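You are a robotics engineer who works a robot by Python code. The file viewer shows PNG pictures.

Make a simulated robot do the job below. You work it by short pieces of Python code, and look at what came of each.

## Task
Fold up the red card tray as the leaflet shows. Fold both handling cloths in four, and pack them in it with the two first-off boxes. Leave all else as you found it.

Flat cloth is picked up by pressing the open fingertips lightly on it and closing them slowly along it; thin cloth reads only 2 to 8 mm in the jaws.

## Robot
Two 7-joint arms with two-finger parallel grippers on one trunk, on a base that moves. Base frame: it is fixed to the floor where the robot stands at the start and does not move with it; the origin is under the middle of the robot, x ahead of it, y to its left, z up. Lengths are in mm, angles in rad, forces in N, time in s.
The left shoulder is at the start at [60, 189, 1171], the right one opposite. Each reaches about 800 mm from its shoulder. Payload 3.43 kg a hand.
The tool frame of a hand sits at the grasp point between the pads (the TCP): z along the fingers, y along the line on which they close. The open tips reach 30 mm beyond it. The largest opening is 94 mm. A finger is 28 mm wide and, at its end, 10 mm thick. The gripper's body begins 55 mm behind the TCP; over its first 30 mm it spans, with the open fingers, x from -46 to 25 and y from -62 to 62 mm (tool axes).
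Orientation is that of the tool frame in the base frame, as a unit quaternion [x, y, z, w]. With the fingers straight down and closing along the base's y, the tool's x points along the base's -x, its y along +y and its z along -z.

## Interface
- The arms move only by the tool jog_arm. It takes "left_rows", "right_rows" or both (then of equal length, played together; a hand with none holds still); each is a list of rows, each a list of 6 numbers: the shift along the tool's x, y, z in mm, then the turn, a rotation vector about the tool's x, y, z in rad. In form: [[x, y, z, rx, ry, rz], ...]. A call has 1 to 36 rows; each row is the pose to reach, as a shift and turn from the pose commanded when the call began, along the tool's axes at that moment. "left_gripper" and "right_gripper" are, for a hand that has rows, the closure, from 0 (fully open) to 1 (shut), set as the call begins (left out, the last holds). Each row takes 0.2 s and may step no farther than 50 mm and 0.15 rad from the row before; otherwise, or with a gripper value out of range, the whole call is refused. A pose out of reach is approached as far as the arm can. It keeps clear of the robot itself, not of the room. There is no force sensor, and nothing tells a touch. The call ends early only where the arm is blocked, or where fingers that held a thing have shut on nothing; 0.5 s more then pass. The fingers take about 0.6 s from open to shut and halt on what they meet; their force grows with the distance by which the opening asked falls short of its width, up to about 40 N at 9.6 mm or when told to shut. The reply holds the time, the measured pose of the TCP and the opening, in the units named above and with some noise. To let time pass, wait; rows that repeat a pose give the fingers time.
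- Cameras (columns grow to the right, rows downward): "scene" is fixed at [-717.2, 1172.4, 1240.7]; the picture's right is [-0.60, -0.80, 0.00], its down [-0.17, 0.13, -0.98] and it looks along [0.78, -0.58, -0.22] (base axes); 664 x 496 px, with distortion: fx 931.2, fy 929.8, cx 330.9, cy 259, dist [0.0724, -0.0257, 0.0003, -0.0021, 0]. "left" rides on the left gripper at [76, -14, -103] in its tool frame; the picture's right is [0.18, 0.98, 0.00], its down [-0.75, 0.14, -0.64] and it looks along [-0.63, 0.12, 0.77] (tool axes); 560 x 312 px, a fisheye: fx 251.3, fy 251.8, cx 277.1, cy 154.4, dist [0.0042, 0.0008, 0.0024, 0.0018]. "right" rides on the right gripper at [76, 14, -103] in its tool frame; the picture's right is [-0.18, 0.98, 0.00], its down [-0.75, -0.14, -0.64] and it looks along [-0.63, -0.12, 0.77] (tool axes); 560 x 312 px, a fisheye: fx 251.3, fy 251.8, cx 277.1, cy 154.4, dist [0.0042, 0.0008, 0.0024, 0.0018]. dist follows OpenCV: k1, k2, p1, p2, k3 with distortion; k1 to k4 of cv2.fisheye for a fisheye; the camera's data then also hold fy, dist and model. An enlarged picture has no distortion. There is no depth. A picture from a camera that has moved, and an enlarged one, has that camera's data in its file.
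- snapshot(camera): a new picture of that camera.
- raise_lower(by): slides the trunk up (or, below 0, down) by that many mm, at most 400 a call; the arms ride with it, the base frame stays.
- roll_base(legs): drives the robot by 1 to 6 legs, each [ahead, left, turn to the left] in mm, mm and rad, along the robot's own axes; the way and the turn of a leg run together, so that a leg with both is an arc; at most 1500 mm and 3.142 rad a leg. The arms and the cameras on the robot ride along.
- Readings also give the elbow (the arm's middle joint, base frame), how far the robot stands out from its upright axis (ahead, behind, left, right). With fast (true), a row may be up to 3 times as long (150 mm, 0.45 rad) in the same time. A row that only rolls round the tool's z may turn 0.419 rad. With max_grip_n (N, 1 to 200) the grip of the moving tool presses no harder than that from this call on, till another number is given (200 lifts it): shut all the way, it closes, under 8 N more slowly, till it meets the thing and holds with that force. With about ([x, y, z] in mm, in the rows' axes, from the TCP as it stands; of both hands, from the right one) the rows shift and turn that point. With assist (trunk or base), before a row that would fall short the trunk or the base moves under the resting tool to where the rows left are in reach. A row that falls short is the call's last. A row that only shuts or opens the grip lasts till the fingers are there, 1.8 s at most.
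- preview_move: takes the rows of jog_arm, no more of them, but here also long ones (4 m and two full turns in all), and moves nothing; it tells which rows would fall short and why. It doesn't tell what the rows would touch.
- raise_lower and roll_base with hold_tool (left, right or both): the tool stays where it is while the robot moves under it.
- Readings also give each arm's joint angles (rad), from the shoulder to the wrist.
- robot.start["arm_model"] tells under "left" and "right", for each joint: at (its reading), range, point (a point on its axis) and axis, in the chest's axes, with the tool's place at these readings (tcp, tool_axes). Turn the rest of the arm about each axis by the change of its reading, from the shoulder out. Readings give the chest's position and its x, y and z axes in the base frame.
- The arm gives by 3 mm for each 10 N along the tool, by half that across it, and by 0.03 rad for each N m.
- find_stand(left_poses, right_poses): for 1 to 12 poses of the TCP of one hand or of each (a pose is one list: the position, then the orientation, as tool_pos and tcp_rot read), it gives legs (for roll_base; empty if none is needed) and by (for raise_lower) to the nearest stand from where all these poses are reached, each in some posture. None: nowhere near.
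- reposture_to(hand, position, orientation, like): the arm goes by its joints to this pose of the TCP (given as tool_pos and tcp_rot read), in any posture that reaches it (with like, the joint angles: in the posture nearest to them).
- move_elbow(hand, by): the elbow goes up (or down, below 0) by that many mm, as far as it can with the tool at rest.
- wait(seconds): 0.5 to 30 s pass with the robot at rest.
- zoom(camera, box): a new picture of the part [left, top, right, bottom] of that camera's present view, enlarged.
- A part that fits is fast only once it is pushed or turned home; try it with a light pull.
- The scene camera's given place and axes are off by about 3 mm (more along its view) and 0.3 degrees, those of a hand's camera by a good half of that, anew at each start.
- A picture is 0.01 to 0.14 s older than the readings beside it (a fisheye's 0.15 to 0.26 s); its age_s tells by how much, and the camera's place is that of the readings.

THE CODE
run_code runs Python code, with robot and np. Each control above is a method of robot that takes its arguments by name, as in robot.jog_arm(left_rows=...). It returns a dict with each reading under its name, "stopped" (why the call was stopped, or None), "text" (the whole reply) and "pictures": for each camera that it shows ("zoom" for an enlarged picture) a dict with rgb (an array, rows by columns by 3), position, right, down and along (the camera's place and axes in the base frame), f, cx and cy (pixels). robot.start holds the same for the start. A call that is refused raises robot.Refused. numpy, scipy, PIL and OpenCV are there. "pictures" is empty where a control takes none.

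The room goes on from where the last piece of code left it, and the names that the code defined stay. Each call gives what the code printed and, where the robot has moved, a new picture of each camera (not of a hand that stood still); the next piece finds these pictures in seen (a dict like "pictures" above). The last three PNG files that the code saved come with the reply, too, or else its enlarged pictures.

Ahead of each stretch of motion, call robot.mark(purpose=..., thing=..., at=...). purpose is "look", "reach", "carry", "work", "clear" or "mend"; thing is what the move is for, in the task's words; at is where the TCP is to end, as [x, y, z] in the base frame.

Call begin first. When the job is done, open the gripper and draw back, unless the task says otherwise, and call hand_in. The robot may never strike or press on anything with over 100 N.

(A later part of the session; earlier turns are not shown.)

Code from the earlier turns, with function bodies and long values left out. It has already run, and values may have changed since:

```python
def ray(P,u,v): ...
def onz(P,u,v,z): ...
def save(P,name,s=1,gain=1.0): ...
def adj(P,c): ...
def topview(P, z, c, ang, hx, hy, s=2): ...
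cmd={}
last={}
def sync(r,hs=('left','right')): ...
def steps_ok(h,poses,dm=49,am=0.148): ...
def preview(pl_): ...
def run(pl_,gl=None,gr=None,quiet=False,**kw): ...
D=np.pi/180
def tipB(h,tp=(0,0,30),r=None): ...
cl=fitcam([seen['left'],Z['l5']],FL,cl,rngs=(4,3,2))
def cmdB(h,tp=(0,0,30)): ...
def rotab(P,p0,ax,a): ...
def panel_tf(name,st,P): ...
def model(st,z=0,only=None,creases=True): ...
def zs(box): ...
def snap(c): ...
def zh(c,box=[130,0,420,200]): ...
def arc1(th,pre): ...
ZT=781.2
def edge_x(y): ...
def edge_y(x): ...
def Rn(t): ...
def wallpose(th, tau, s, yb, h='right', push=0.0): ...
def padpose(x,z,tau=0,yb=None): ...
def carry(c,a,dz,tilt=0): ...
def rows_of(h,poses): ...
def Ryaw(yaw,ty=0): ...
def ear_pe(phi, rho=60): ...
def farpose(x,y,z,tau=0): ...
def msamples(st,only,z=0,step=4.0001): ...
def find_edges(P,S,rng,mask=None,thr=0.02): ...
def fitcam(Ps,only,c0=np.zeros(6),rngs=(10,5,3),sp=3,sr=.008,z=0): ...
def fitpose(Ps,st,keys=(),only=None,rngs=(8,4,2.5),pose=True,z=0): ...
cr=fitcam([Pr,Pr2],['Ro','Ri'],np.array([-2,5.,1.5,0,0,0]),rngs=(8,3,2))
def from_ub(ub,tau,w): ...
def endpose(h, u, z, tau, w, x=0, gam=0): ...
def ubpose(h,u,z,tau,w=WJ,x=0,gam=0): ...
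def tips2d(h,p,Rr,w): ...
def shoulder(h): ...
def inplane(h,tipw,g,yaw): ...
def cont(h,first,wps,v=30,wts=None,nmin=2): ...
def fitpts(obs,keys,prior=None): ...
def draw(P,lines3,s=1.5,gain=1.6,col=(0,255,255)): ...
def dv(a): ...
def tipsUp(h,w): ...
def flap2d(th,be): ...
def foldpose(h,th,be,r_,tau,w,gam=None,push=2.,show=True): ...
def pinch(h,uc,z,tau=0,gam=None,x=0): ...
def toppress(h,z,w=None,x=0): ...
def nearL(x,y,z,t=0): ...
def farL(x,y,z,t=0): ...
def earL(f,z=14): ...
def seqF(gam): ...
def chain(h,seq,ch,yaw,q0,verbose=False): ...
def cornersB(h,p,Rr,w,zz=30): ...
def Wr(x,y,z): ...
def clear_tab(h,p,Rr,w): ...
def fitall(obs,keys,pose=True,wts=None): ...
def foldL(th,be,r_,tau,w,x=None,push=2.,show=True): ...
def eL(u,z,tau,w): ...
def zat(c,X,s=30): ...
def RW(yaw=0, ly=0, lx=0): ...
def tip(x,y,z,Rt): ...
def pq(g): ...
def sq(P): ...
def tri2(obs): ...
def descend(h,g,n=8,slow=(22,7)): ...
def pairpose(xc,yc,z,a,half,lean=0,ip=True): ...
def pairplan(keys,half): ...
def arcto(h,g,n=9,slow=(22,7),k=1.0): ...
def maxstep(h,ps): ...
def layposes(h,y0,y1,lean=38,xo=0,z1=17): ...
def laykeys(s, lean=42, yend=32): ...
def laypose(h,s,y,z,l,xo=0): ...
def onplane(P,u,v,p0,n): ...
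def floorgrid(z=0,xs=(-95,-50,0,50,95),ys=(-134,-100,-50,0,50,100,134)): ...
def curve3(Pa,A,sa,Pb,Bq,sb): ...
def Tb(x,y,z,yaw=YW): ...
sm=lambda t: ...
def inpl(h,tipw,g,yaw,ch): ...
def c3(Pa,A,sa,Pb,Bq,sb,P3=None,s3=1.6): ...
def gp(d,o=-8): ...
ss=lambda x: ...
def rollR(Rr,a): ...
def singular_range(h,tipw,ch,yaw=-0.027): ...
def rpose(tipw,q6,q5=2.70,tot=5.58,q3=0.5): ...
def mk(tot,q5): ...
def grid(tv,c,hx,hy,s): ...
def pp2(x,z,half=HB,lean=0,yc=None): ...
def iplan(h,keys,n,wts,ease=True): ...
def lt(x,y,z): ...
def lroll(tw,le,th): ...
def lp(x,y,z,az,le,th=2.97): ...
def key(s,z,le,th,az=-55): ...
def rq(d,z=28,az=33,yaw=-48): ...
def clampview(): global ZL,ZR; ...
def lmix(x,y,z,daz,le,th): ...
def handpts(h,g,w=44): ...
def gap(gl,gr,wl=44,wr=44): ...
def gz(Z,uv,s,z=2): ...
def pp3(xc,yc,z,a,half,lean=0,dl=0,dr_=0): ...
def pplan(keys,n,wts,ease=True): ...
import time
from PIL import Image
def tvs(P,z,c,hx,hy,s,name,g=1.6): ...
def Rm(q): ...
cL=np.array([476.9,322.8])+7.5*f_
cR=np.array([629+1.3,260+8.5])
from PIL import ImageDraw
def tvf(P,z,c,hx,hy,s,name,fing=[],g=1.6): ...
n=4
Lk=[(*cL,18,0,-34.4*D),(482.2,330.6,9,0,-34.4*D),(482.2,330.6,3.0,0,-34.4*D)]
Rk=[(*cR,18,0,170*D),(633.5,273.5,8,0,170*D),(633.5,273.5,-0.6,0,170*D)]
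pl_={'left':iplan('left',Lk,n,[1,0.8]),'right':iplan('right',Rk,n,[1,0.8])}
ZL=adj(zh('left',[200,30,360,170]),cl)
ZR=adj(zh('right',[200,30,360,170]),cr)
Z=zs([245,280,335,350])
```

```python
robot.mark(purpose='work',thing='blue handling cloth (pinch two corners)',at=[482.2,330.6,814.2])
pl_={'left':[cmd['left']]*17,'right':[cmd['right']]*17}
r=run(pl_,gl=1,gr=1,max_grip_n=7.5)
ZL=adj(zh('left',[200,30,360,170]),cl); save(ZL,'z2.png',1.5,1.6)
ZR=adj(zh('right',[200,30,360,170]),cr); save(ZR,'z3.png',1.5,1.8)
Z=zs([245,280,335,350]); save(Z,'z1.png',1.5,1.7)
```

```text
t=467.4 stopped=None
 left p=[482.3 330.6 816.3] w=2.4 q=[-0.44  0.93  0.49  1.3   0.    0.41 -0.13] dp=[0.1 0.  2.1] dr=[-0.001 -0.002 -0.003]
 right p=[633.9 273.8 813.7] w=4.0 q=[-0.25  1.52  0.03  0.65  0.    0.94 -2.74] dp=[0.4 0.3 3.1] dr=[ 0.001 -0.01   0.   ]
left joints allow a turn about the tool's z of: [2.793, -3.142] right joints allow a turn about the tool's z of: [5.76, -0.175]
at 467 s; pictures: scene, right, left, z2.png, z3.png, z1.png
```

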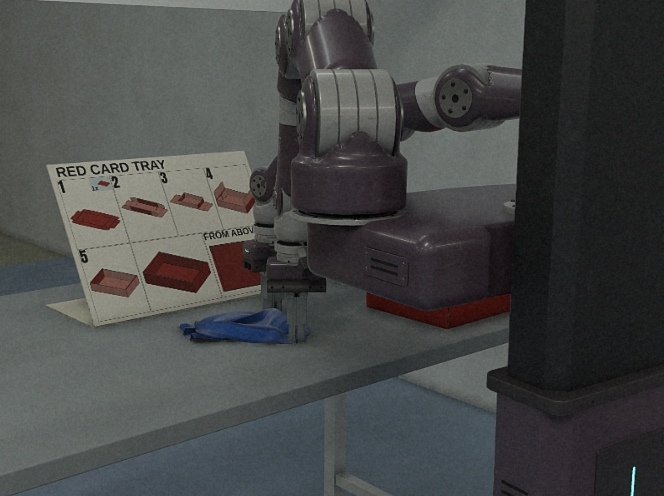

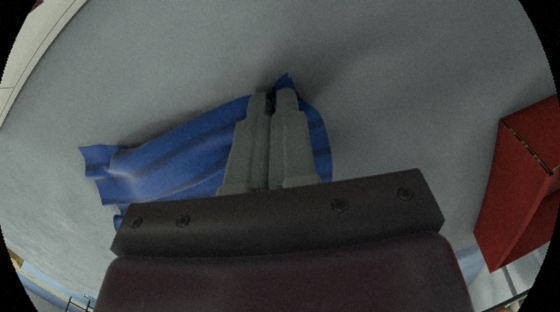

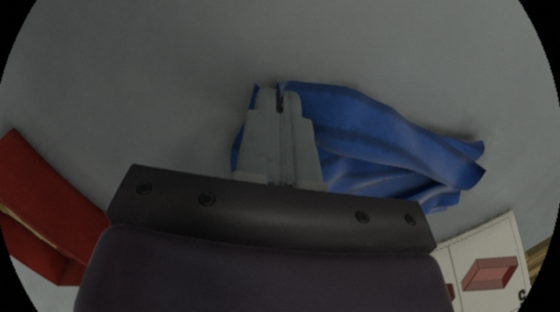

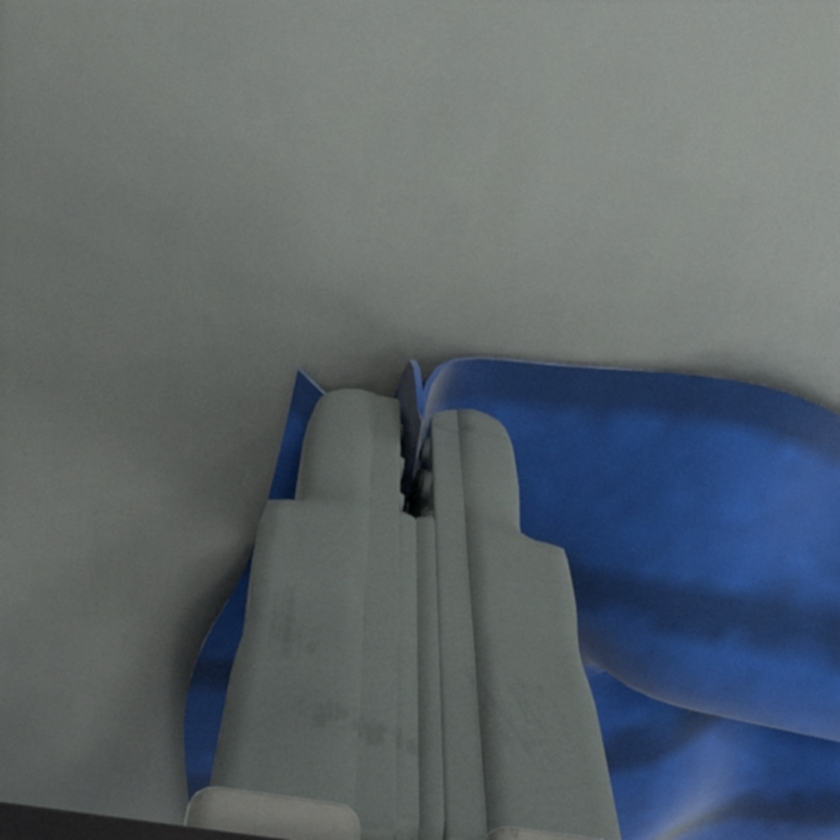

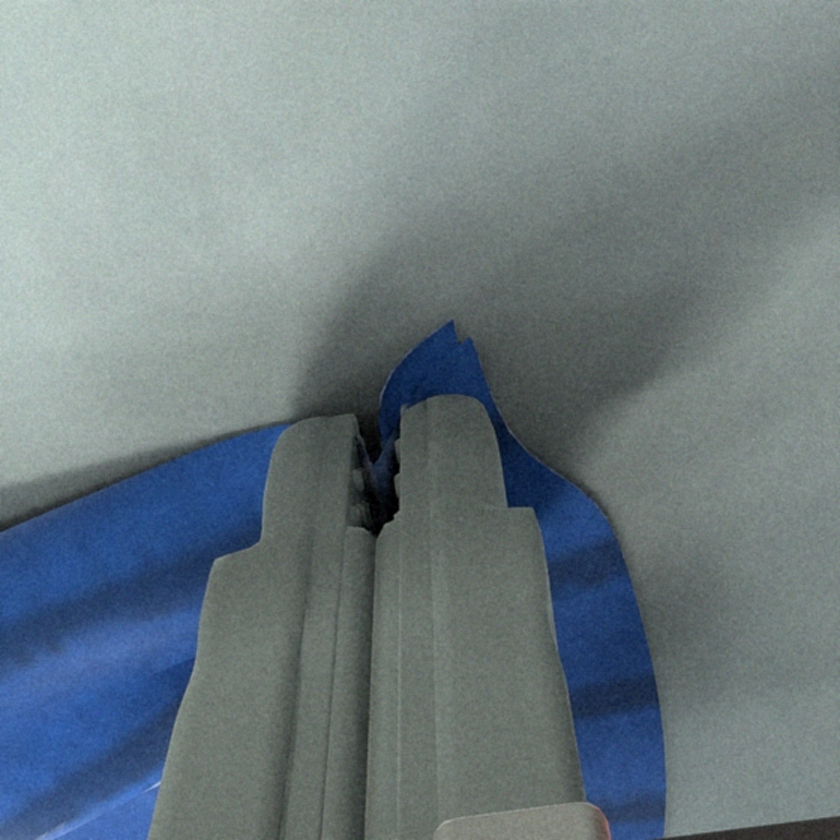

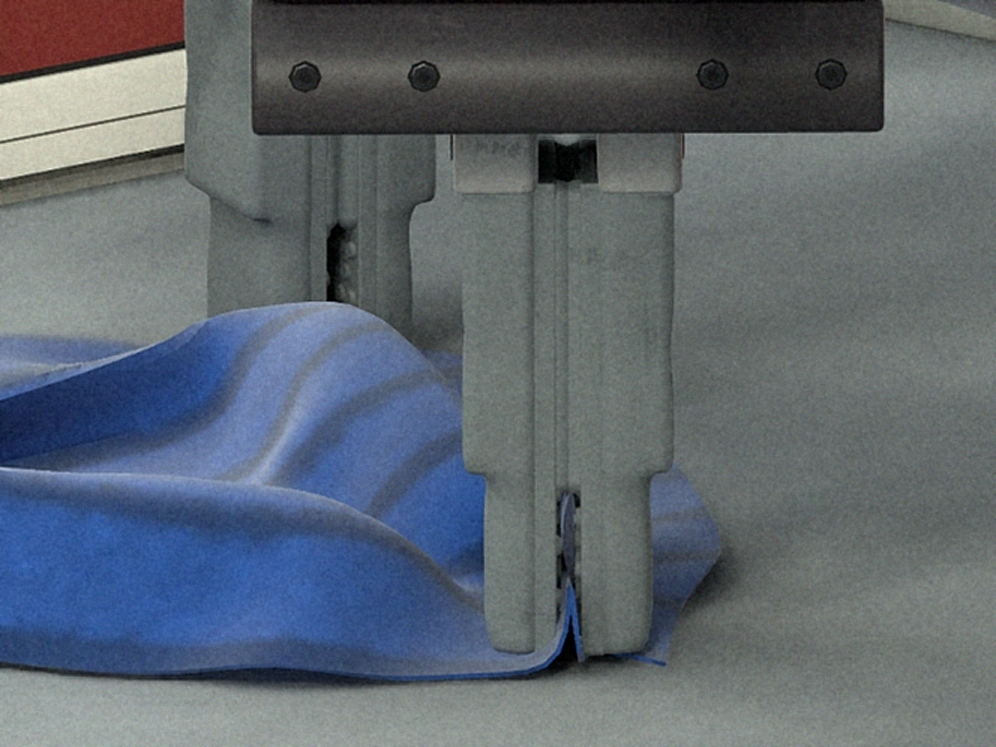

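```python
keys=[(557.9,302,-0.6,69.3*D,80.9,0,-13.7*D,10.7*D),(558,304,14,68*D,83,0,-13*D,10*D),(560,312,60,60*D,92,0,-9*D,7*D),(562,330,135,37*D,100,1,-3*D,3*D),(560,345,205,12*D,103,3,0,0),(560,348,236,0,103.5,5,0,0)]
p2=pplan(keys,20,[22,50,85,85,45]); pl_={h:[cmd[h]]+p2[h] for h in p2}
preview(pl_); print([steps_ok(h,pl_[h],49) for h in pl_],[round(gap(a,b,4,4)) for a,b in zip(pl_['left'],pl_['right'])])
robot.mark(purpose='mend',thing='blue handling cloth (lift it to hang open)',at=[float(x) for x in pl_['left'][-1][0]])
r=run(pl_,gl=1,gr=1,max_grip_n=20); time.sleep(1.5)
Z=zs([170,160,350,330]); save(Z,'z1.png',1.5,1.6)
```

```text
preview: right hand would fall short: row 7, 8 (row 7: joint 6 at its end (1 is at the shoulder); short by 8.0 mm and 0.035 rad; another posture of the arm reaches the last pose; with assist the robot looks for a place from which the rows are in reach)
[True, True] [48, 50, 53, 57, 63, 71, 77, 83, 88, 93, 98, 101, 104, 107, 109, 111, 112, 113, 113, 114, 114]
t=469.3 stopped=None
 left p=[480.3 358.9 877.6] w=2.0 q=[-0.39  0.75  0.46  1.49  0.    0.45 -0.27] dp=[ -77.1  -93.  -174. ] dr=[-0.022  0.093  0.887]
 right p=[637.  267.1 865.8] w=3.6 q=[-0.24  1.37  0.04  0.77  0.    0.97 -2.56] dp=[  79.6   23.1 -181.3] dr=[-0.066  0.065  1.198]
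right hand out of reach, approached as far as the arm can: row 7 (row 7: joint 6 at its end (1 is at the shoulder); short by 8.0 mm and 0.035 rad) left joints allow a turn about the tool's z of: [2.618, -3.142] right joints allow a turn about the tool's z of: [5.585, -0.349]
at 469 s; pictures: scene, right, left, z1.png
```

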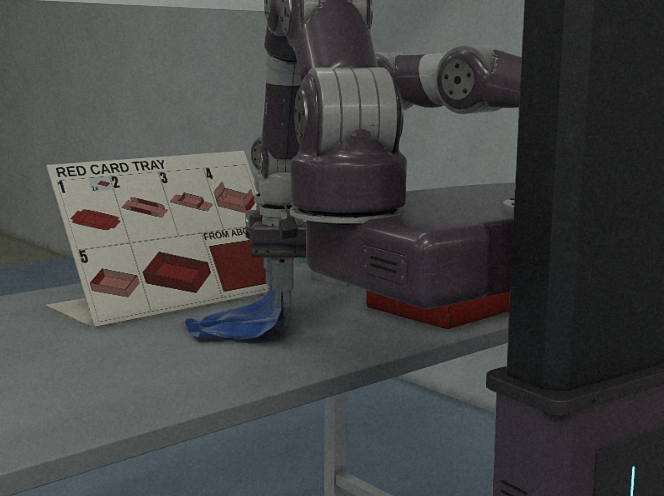

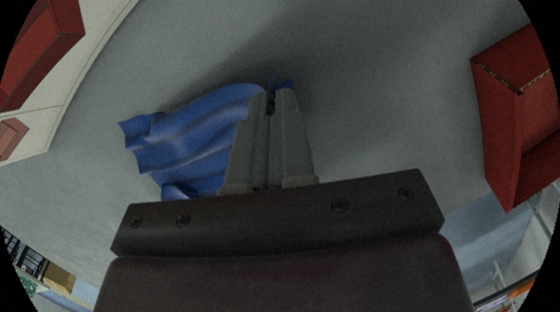

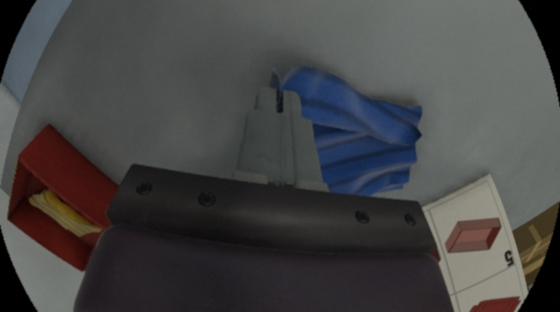

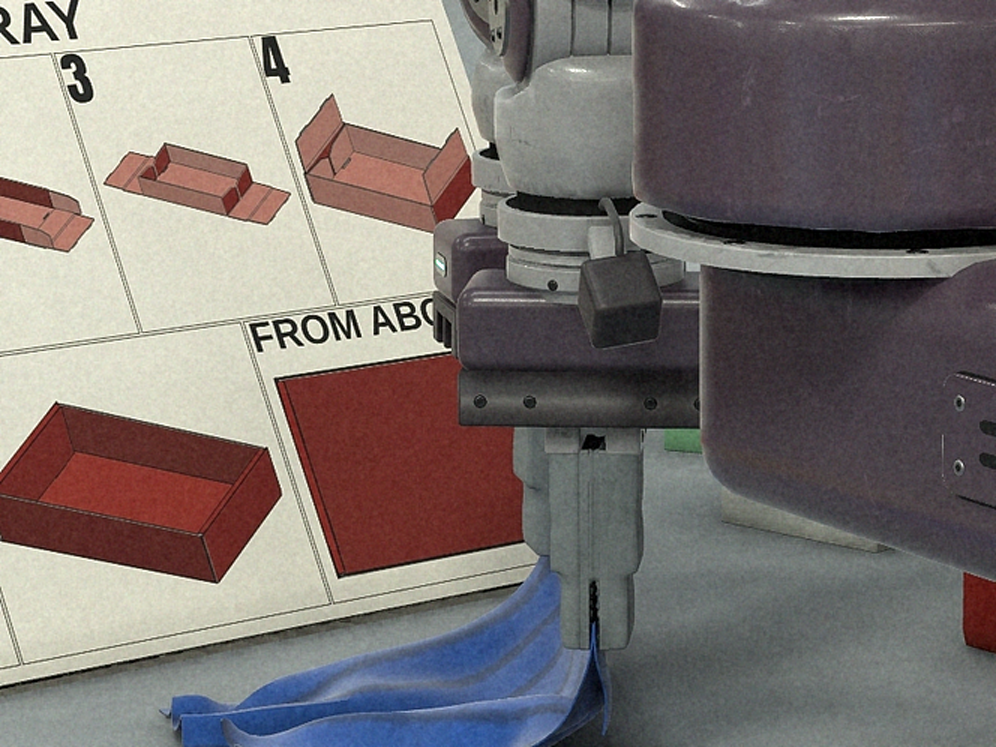

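```python
sync(last['r'])
def ok(pl_):
    t=robot.preview_move(**{h+'_rows':rows_of(h,pl_[h]) for h in pl_})['text']; s_=[steps_ok(h,pl_[h],49) for h in pl_]
    print('preview:',t,s_); return ('every row is in reach' in t) and all(s_)
def state3():
    tl=cmd['left'][0]+cmd['left'][1]@[0,0,30]; tr=cmd['right'][0]+cmd['right'][1]@[0,0,30]
    c_=(tl+tr)/2; d_=tl-tr; a=np.arctan2(-d_[0],d_[1])
    yl=np.arctan2(-cmd['left'][1][1,0],-cmd['left'][1][0,0]); yr=np.arctan2(-cmd['right'][1][1,0],-cmd['right'][1][0,0])%(2*np.pi)
    return (c_[0],c_[1],(tl[2]-4.5+tr[2])/2-ZT,a,np.hypot(d_[0],d_[1])/2,0,yl+np.pi/2-a,yr-np.pi/2-a)
s0=state3(); print(np.round(s0,3))
keys=[s0,(548,322,95,47*D,97,1,-5*D,4*D),(545,335,150,30*D,101,2,-2*D,2*D),(550,345,205,11*D,103,3,0,0),(555,348,236,0,103.5,5,0,0)]
pl_=pplan(keys,15,[55,65,70,45])
if ok(pl_):
    print([round(gap(a,b,4,4)) for a,b in zip(pl_['left'],pl_['right'])])
    r=run(pl_); time.sleep(2)
    Z=zs([170,160,350,330]); save(Z,'z1.png',1.5,1.6)
```

```text
[558.555 313.002  58.25    1.041  90.888   0.     -0.154   0.157]
preview: every row is in reach [True, True]
[77, 82, 87, 91, 96, 99, 103, 105, 108, 110, 112, 112, 113, 114, 114]
t=473.2 stopped=None
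 left p=[ 551.1  447.4 1051.7] w=2.0 q=[-0.14  0.48  0.28  1.5   0.03  0.78 -1.43] dp=[-1.3 -4.5  0.1] dr=[-0.021 -0.    -0.007]
 right p=[ 552.3  249.3 1047.5] w=3.6 q=[-0.23  0.56  0.21  1.47  0.02  0.79 -1.38] dp=[-0.1  5.3  0.4] dr=[ 0.021 -0.006 -0.002]
left joints allow a turn about the tool's z of: [1.571, -4.363] right joints allow a turn about the tool's z of: [4.363, -1.571]
at 474 s; pictures: scene, right, left, z1.png
```

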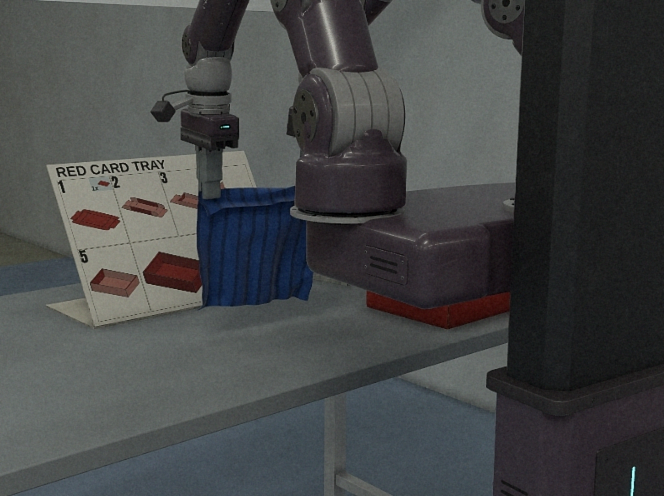

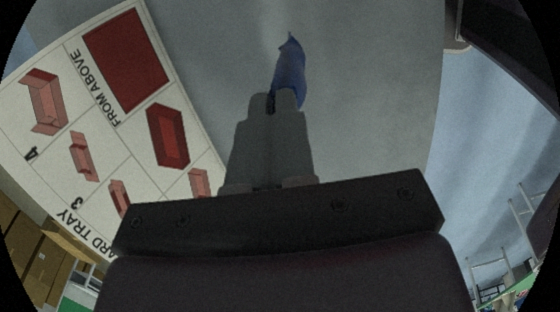

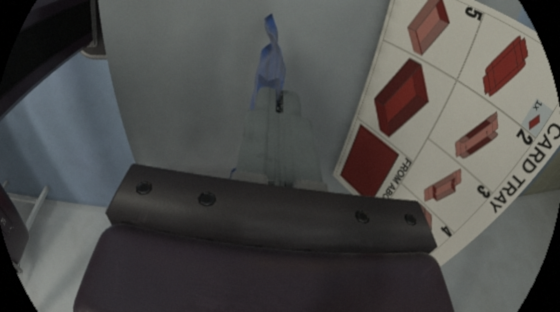

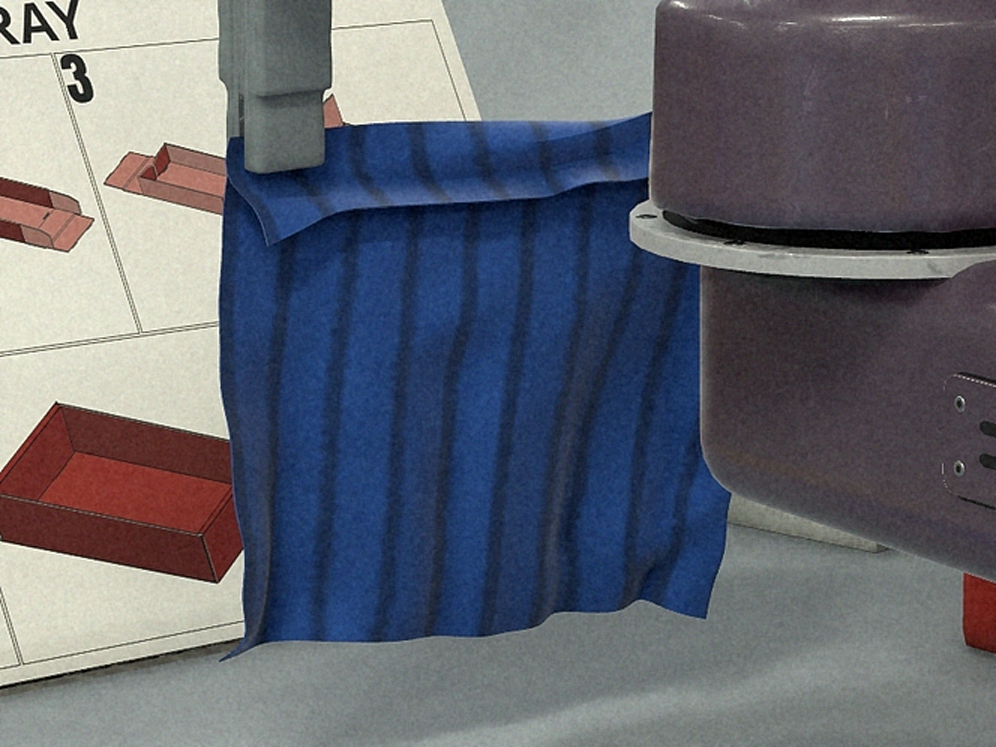

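```python
Z=zs([185,175,325,320]); save(Z,'z1.png',1.5,1.6)
ZL=adj(zh('left',[220,0,340,130]),cl); save(ZL,'z2.png',1.5,1.6)
ZR=adj(zh('right',[220,10,340,140]),cr); save(ZR,'z3.png',1.5,1.8)
```

```text
at 474 s; pictures: z1.png, z2.png, z3.png
```

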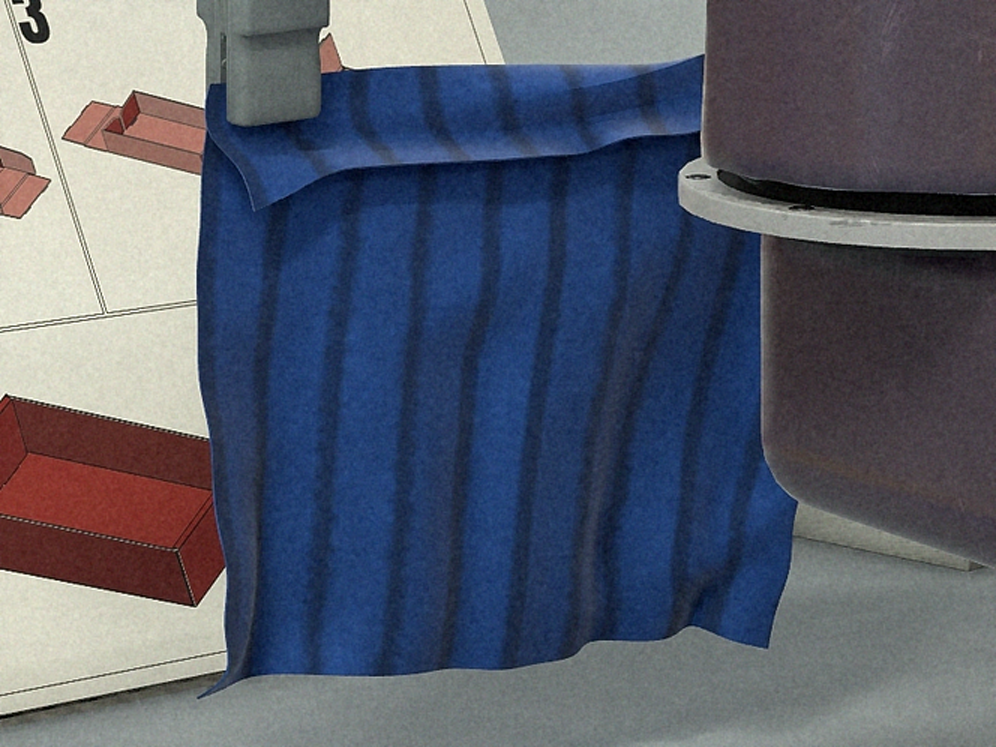

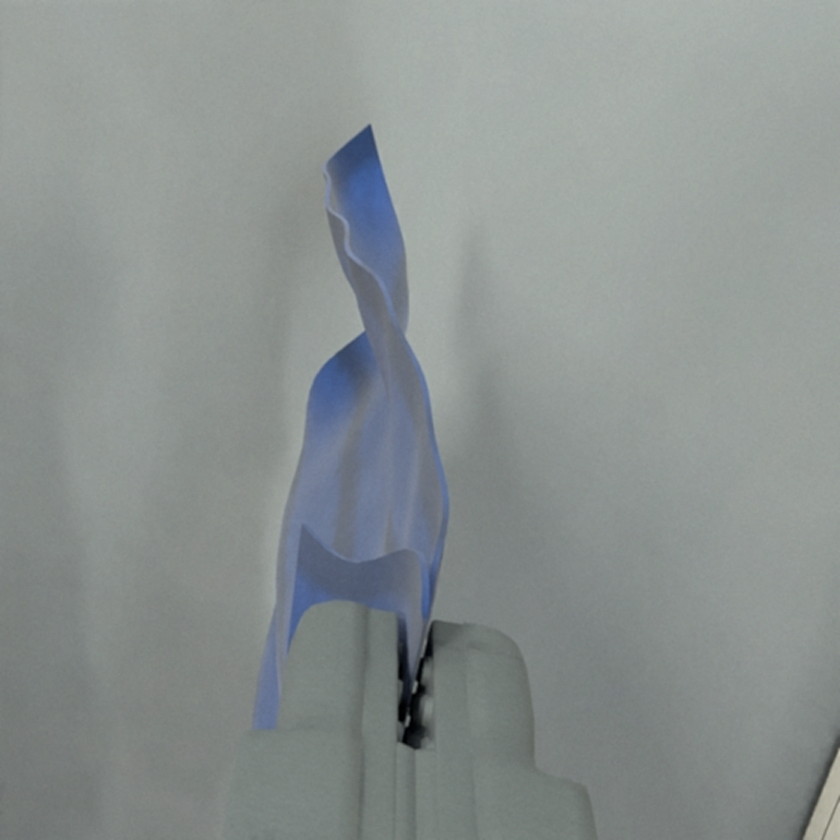

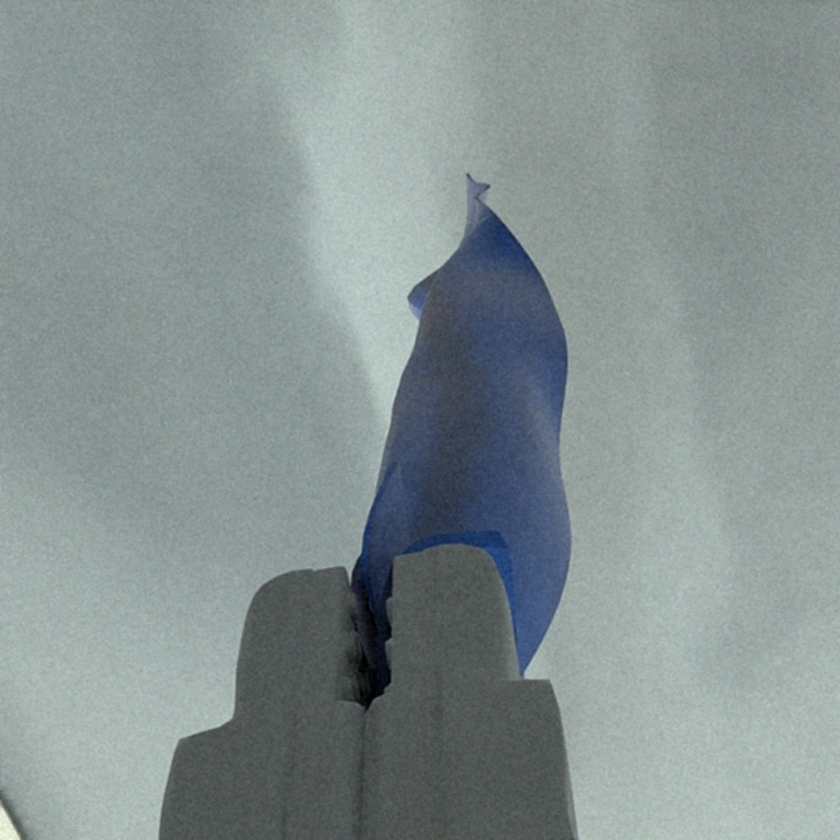

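```python
print('bl',tri2([(Z,198/1.5,699/1.5),(ZL,370/1.5,124/1.5)]))
print('br',tri2([(Z,769/1.5,648/1.5),(ZR,468/1.5,173/1.5)]))
print('tail',tri2([(Z,254/1.5,211/1.5),(ZL,302/1.5,524/1.5)]))
def onx(P,u,v,x):
    rr=ray(P,u,v); d_=np.array(rr if np.ndim(rr)==1 else rr[-1]); p0=np.array(P['position']); return p0+d_*(x-p0[0])/d_[0]
for uv in [(250,675),(400,675),(520,668),(640,640),(211,85),(350,68),(560,64),(380,166),(570,155)]:
    print(uv,onx(Z,uv[0]/1.5,uv[1]/1.5,555).round(1)-[0,0,ZT])
print('tips z',cmd['right'][0][2]-30-ZT)
```

```text
bl (array([559.65 , 471.679, 837.245]), np.float64(0.7242525788690185))
br (array([551.548, 257.467, 821.619]), np.float64(0.05251560324476901))
tail (array([543.149, 456.608, 992.192]), np.float64(0.5078424294362174))
(250, 675) [555.  454.8  62.2]
(400, 675) [555.  400.3  53.4]
(520, 668) [555.  354.8  48.3]
(640, 640) [555.  307.6  50.3]
(211, 85) [555.  463.1 248.9]
(350, 68) [555.  414.3 250.1]
(560, 64) [555.  336.8 245. ]
(380, 166) [555.  404.2 218.5]
(570, 155) [555.  333.3 215.3]
tips z 235.88584094275234
at 474 s; pictures: none, as the robot has not moved
```

```python
keys=[(555,348,236,0,103.5,5),(600,348,228,0,99,10),(660,348,205,0,99,17),(676,348,172,0,99,20),(655,348,128,0,99,19),(605,348,80,0,99,15),(545,348,38,0,99,9),(495,348,13,0,99,3),(478,348,6,0,99,0)]
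pl_=pplan(keys,25,[46,64,40,50,70,73,56,22]); ok(pl_)
rr=last['r']; chp=np.array(rr['chest position'])
XB=540
KK=[(0,-1.2,0),(0,30,0),(2,80,0),(4,127,3),(0,118,12),(-10,106,16),(-25,91,20),(-43,75,24),(-62,59,28),(-81,44,31),(-100,31,34),(-117,22,37),(-130,18,38),(-136,17,38),(-164,19,38),(-172,48,34)]
for h in('left','right'):
    seq=pl_[h]+[pp3(XB+dx,348,z,0,102,l)[h] for dx,z,l in KK]
    Q,e,m=chain(h,seq,chp,-0.027,np.array(rr[h+'_joint angles'])); print(h,round(e,1)); print(Q[[3,6,9,12,16,20,24]].round(2)); print(Q[25:].round(2))
```

```text
preview: every row is in reach [True, True]
left 0.0
[[-0.13  0.6   0.26  1.37 -0.    0.74 -1.41]
 [-0.12  0.73  0.23  1.23 -0.    0.67 -1.42]
 [-0.11  0.83  0.27  1.18 -0.    0.51 -1.43]
 [-0.12  0.83  0.35  1.27 -0.    0.38 -1.42]
 [-0.14  0.82  0.45  1.38 -0.    0.28 -1.4 ]
 [-0.17  0.82  0.51  1.46 -0.    0.24 -1.38]
 [-0.19  0.84  0.53  1.49  0.    0.28 -1.36]]
[[-0.15  1.02  0.41  1.26 -0.    0.46 -1.39]
 [-0.15  0.93  0.4   1.32 -0.    0.5  -1.39]
 [-0.15  0.81  0.38  1.38 -0.    0.57 -1.4 ]
 [-0.15  0.67  0.37  1.47 -0.    0.57 -1.4 ]
 [-0.15  0.58  0.47  1.6  -0.    0.28 -1.39]
 [-0.15  0.54  0.54  1.67 -0.    0.12 -1.39]
 [-0.16  0.51  0.61  1.74  0.   -0.07 -1.39]
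 [-0.17  0.5   0.7   1.8   0.   -0.27 -1.38]
 [-0.18  0.5   0.79  1.83  0.   -0.47 -1.37]
 [-0.19  0.52  0.87  1.85  0.   -0.64 -1.36]
 [-0.2   0.55  0.96  1.85  0.   -0.81 -1.34]
 [-0.21  0.58  1.04  1.84  0.   -0.96 -1.33]
 [-0.22  0.6   1.08  1.84  0.   -1.04 -1.32]
 [-0.23  0.6   1.09  1.85  0.   -1.06 -1.32]
 [-0.25  0.58  1.15  1.89  0.   -1.15 -1.29]
 [-0.26  0.45  1.07  2.05  0.   -1.02 -1.29]]
right 0.0
[[-0.21  0.68  0.19  1.34  0.    0.76 -1.38]
 [-0.2   0.81  0.16  1.2   0.    0.69 -1.4 ]
 [-0.19  0.91  0.19  1.15  0.    0.54 -1.41]
 [-0.2   0.91  0.28  1.24  0.    0.4  -1.4 ]
 [-0.22  0.89  0.37  1.36  0.    0.3  -1.38]
 [-0.25  0.89  0.44  1.45  0.    0.27 -1.35]
 [-0.27  0.91  0.46  1.47  0.    0.31 -1.33]]
[[-0.23  1.09  0.33  1.23  0.    0.49 -1.36]
 [-0.23  1.    0.33  1.29  0.    0.52 -1.36]
 [-0.23  0.88  0.31  1.36  0.    0.6  -1.37]
 [-0.23  0.75  0.3   1.45  0.    0.59 -1.37]
 [-0.23  0.65  0.4   1.59  0.    0.3  -1.37]
 [-0.24  0.62  0.46  1.66  0.    0.13 -1.36]
 [-0.25  0.59  0.54  1.73 -0.01 -0.06 -1.34]
 [-0.25  0.58  0.62  1.79 -0.   -0.26 -1.34]
 [-0.27  0.58  0.71  1.83 -0.   -0.46 -1.33]
 [-0.28  0.6   0.79  1.85 -0.   -0.63 -1.32]
 [-0.29  0.63  0.86  1.85 -0.   -0.8  -1.31]
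 [-0.3   0.66  0.94  1.85 -0.   -0.95 -1.29]
 [-0.31  0.67  0.98  1.85 -0.   -1.03 -1.28]
 [-0.32  0.68  0.99  1.86 -0.   -1.05 -1.28]
 [-0.35  0.66  1.05  1.9   0.   -1.13 -1.25]
 [-0.35  0.53  0.98  2.05 -0.   -1.01 -1.24]]
at 474 s; pictures: scene
```

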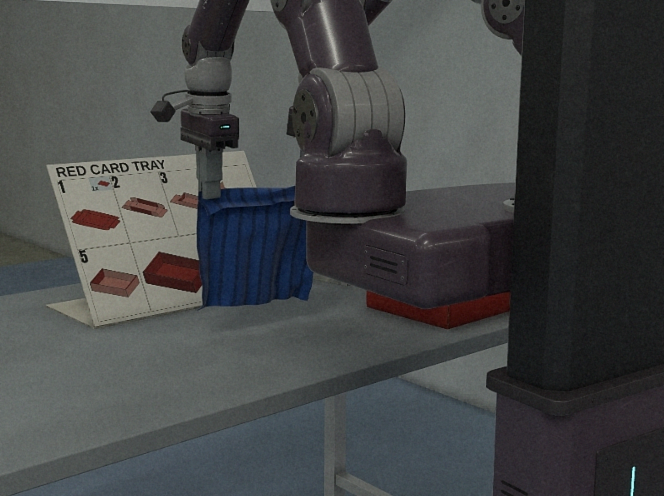

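```python
keys=[(555,348,236,0,103.5,5),(610,348,232,0,99,11),(668,348,222,0,99,18),(686,348,206,0,99,21),(674,348,176,0,99,21),(642,348,134,0,99,19),(594,348,84,0,99,15),(540,348,39,0,99,9),(494,348,14,0,99,3),(478,348,6,0,99,0)]
pl_=pplan(keys,27,[52,60,42,42,55,68,70,54,22])
if ok(pl_):
    robot.mark(purpose='mend',thing='blue handling cloth (lay it flat)',at=[float(x) for x in pl_['left'][-1][0]])
    r=run(pl_)
    ZL=adj(zh('left',[190,20,500,230]),cl); save(ZL,'z2.png',1.5,1.6)
    ZR=adj(zh('right',[60,20,370,230]),cr); save(ZR,'z3.png',1.5,1.8)
    Z=zs([150,270,370,390]); save(Z,'z1.png',1.5,1.7)
```

```text
preview: every row is in reach [True, True]
t=480.2 stopped=None
 left p=[478.9 444.2 822.2] w=2.0 q=[-0.18  0.82  0.55  1.49  0.02  0.26 -1.38] dp=[ 0.9 -2.8  0.5] dr=[-0.007 -0.01  -0.003]
 right p=[479.2 252.5 818.4] w=3.2 q=[-0.28  0.89  0.48  1.47  0.02  0.3  -1.34] dp=[1.2 3.5 1.2] dr=[ 0.011 -0.008 -0.003]
left joints allow a turn about the tool's z of: [1.571, -4.363] right joints allow a turn about the tool's z of: [4.189, -1.571]
at 480 s; pictures: scene, right, left, z2.png, z3.png, z1.png
```

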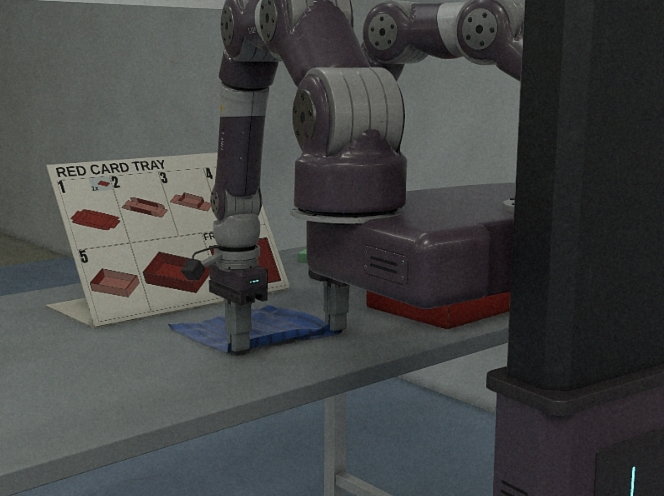

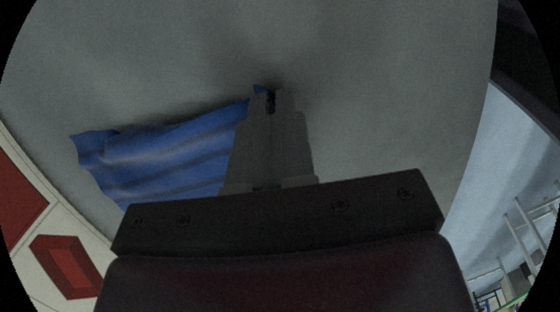

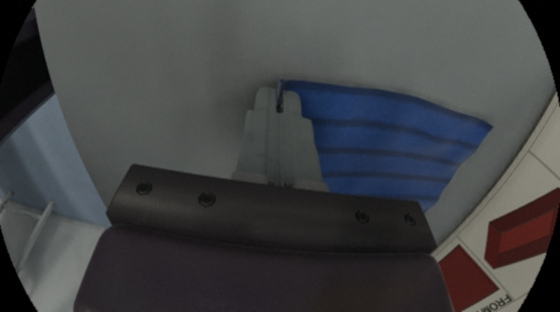

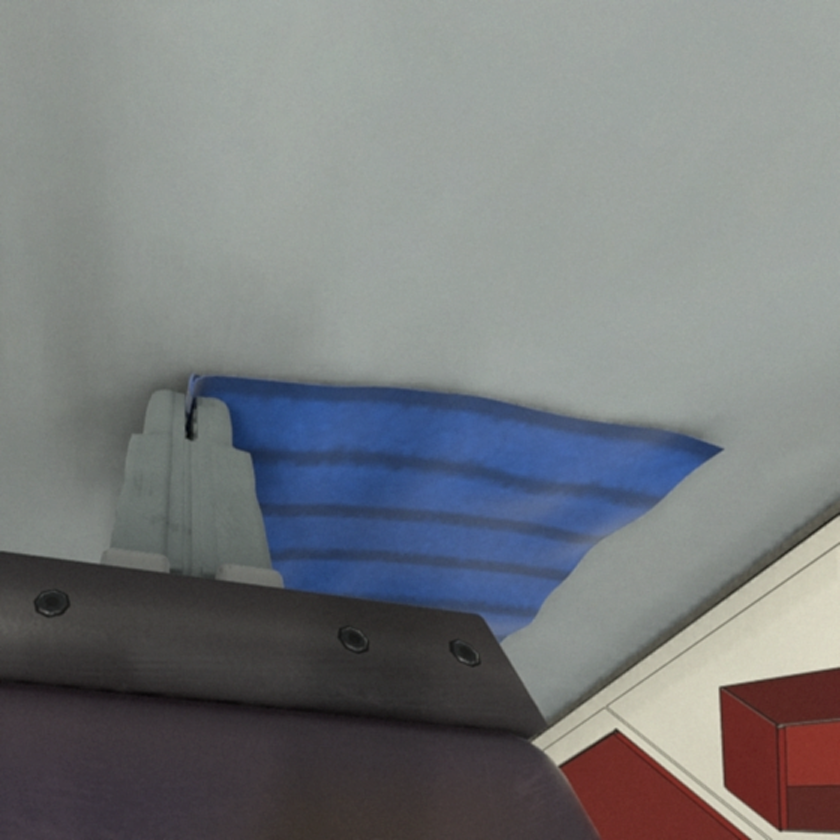

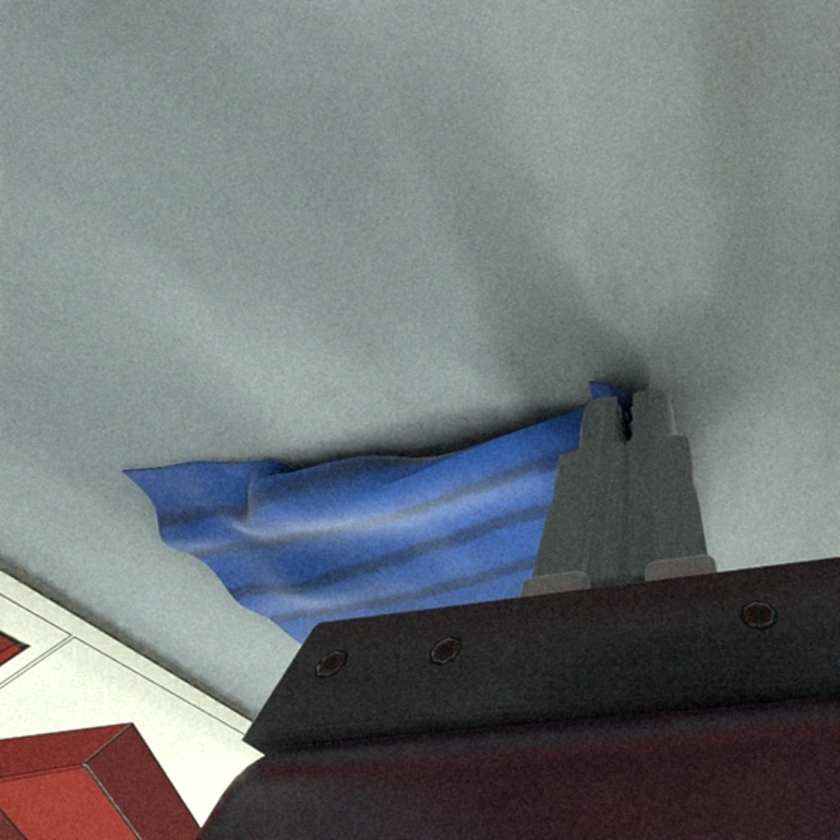

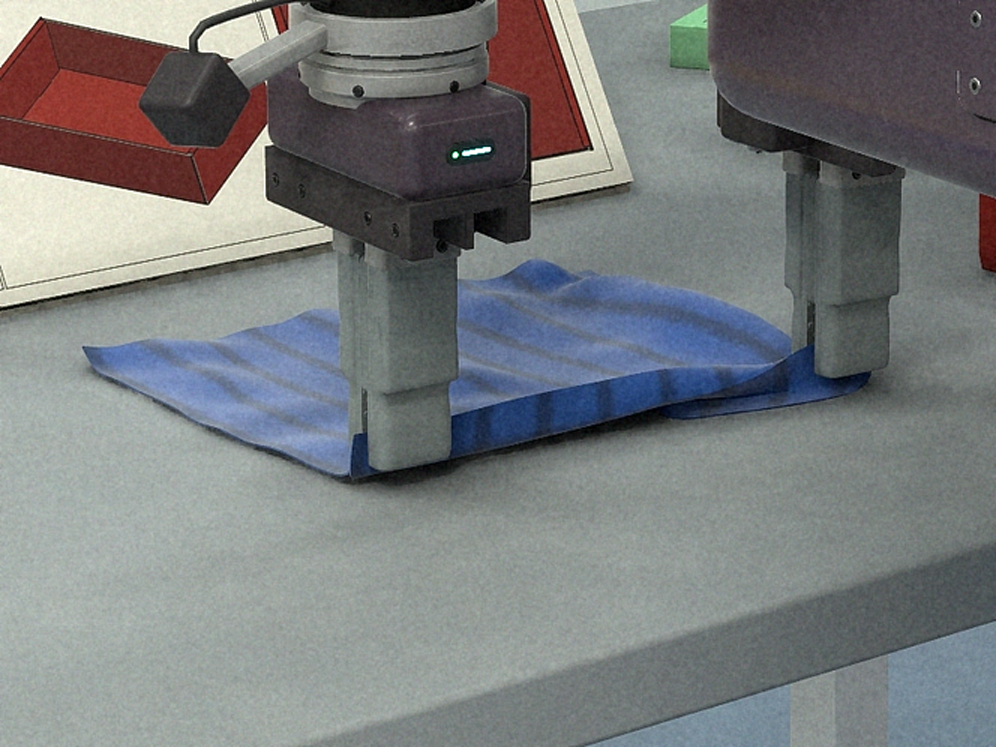

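```python
keys=[(478,348,6,0,99,0),(477,348,22,0,98,0),(474,348,40,0,97,0)]
pl_=pplan(keys,4,[1,1])
if ok(pl_):
    robot.mark(purpose='mend',thing='blue handling cloth (turn out the tucked edge)',at=[488,348,818])
    r=run(pl_)
    ZL=adj(zh('left',[200,30,360,170]),cl); save(ZL,'z2.png',1.5,1.6)
    ZR=adj(zh('right',[200,30,360,170]),cr); save(ZR,'z3.png',1.5,1.8)
    Z=zs([210,280,360,380]); save(Z,'z1.png',1.5,1.7)
```

```text
preview: every row is in reach [True, True]
t=481.5 stopped=None
 left p=[473.6 443.8 855.5] w=2.0 q=[-0.19  0.71  0.55  1.57  0.    0.3  -1.35] dp=[-0.4 -1.2 -0.2] dr=[-0.004 -0.007 -0.003]
 right p=[474.3 253.3 850.9] w=3.2 q=[-0.29  0.79  0.47  1.54  0.02  0.34 -1.33] dp=[ 0.3  2.3 -0.3] dr=[ 0.007 -0.004  0.   ]
left joints allow a turn about the tool's z of: [1.571, -4.363] right joints allow a turn about the tool's z of: [4.189, -1.571]
at 481 s; pictures: scene, right, left, z2.png, z3.png, z1.png
```

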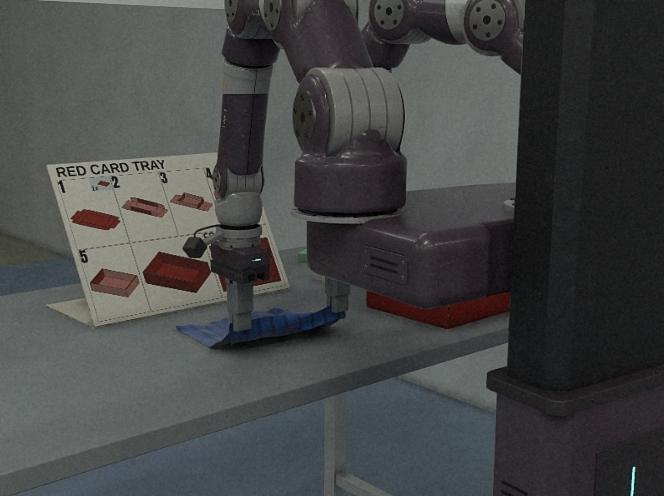

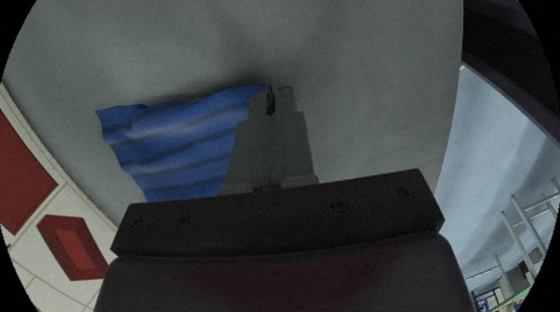

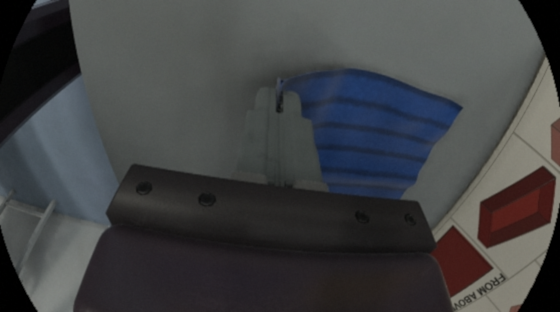

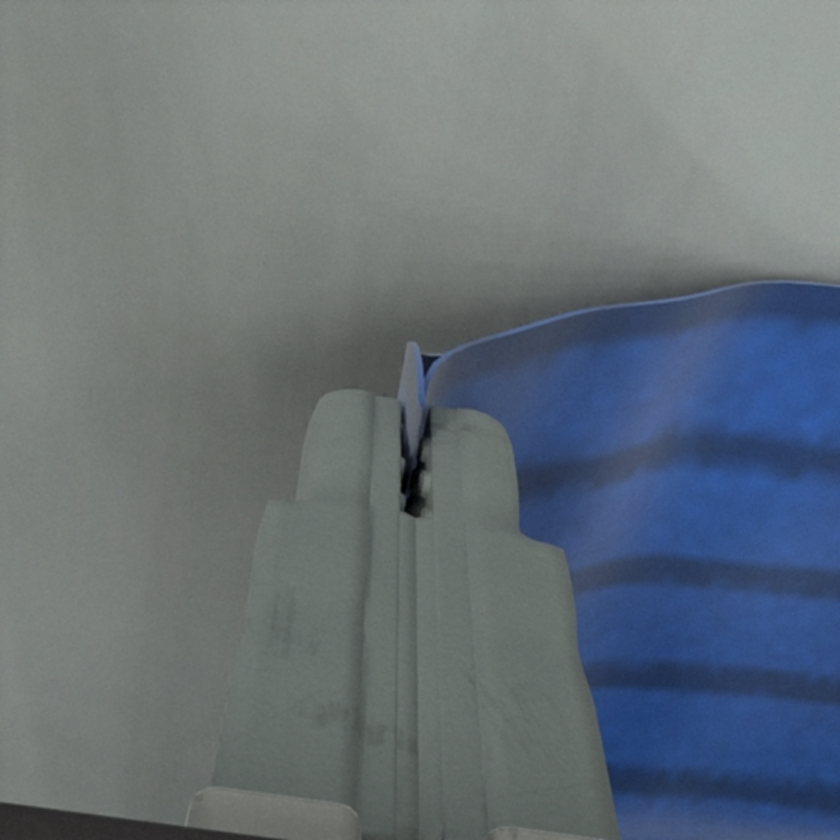

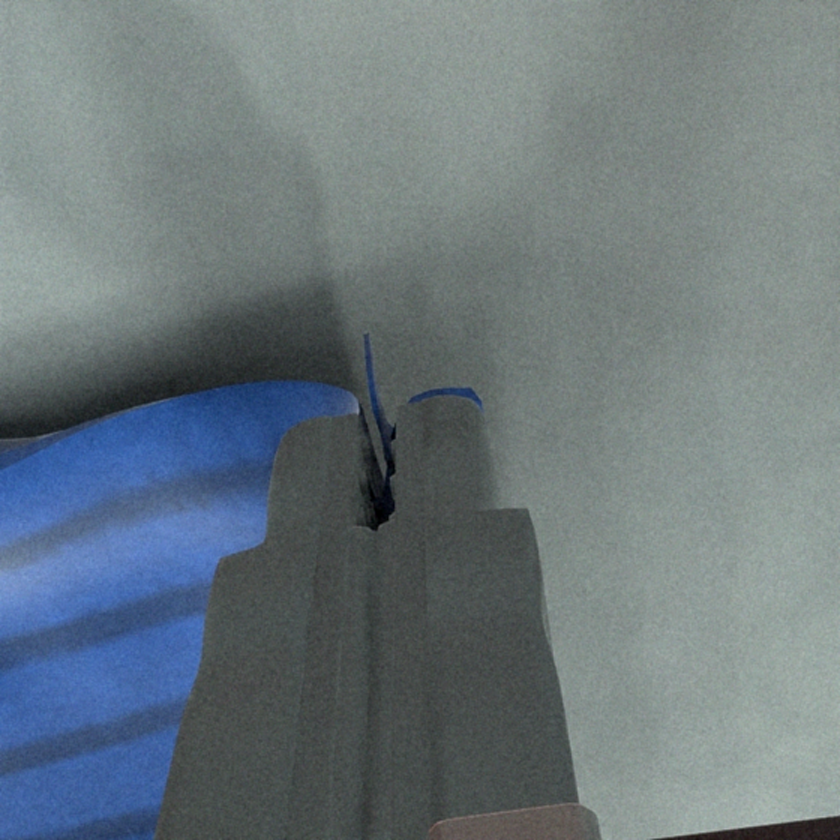

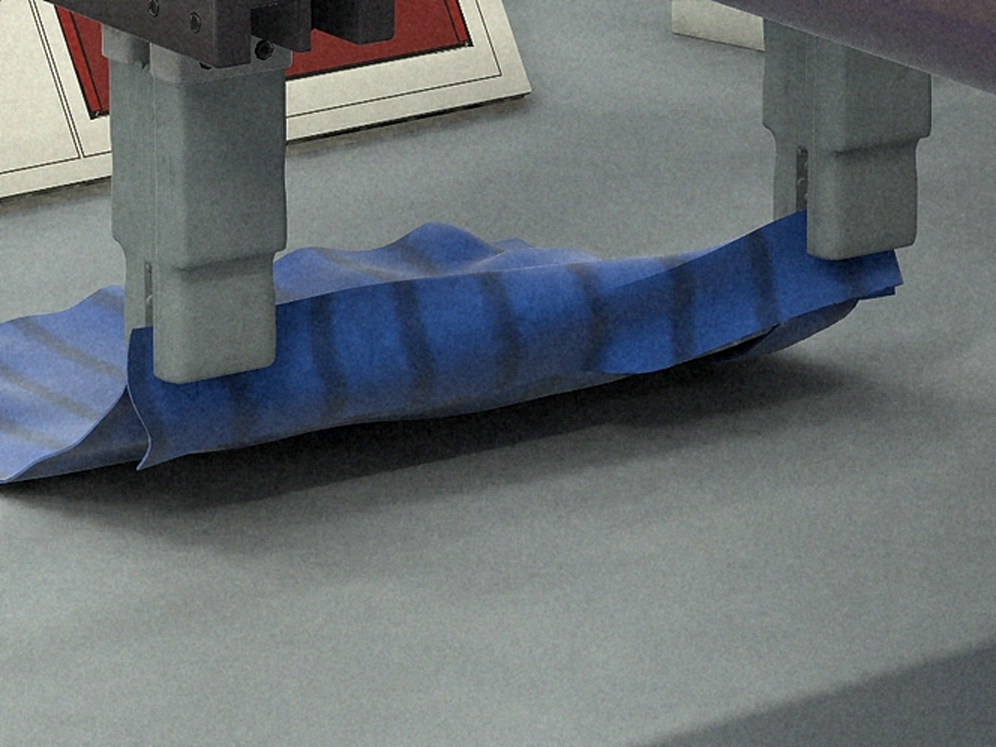

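```python
keys=[(474,348,40,0,97,0),(471,348,28,0,97,-11),(478,348,17,0,97,-15),(494,348,11,0,97,-14),(508,348,8,0,97,-10)]
pl_=pplan(keys,9,[22,14,17,15])
if ok(pl_):
    r=run(pl_)
    ZL=adj(zh('left',[200,30,360,170]),cl); save(ZL,'z2.png',1.5,1.6)
    ZR=adj(zh('right',[200,30,360,170]),cr); save(ZR,'z3.png',1.5,1.8)
    Z=zs([160,270,360,390]); save(Z,'z1.png',1.5,1.7)
```

```text
preview: every row is in reach [True, True]
t=483.8 stopped=None
 left p=[513.8 442.4 823.4] w=2.0 q=[-0.17  1.02  0.38  1.24  0.01  0.66 -1.38] dp=[ 0.7 -1.6  0.2] dr=[-0.005 -0.002 -0.001]
 right p=[513.1 254.  819.3] w=3.2 q=[-0.26  1.09  0.31  1.2   0.01  0.71 -1.35] dp=[0.  1.8 0.6] dr=[ 0.008 -0.001  0.001]
left joints allow a turn about the tool's z of: [1.571, -4.363] right joints allow a turn about the tool's z of: [4.189, -1.571]
at 484 s; pictures: scene, right, left, z2.png, z3.png, z1.png
```

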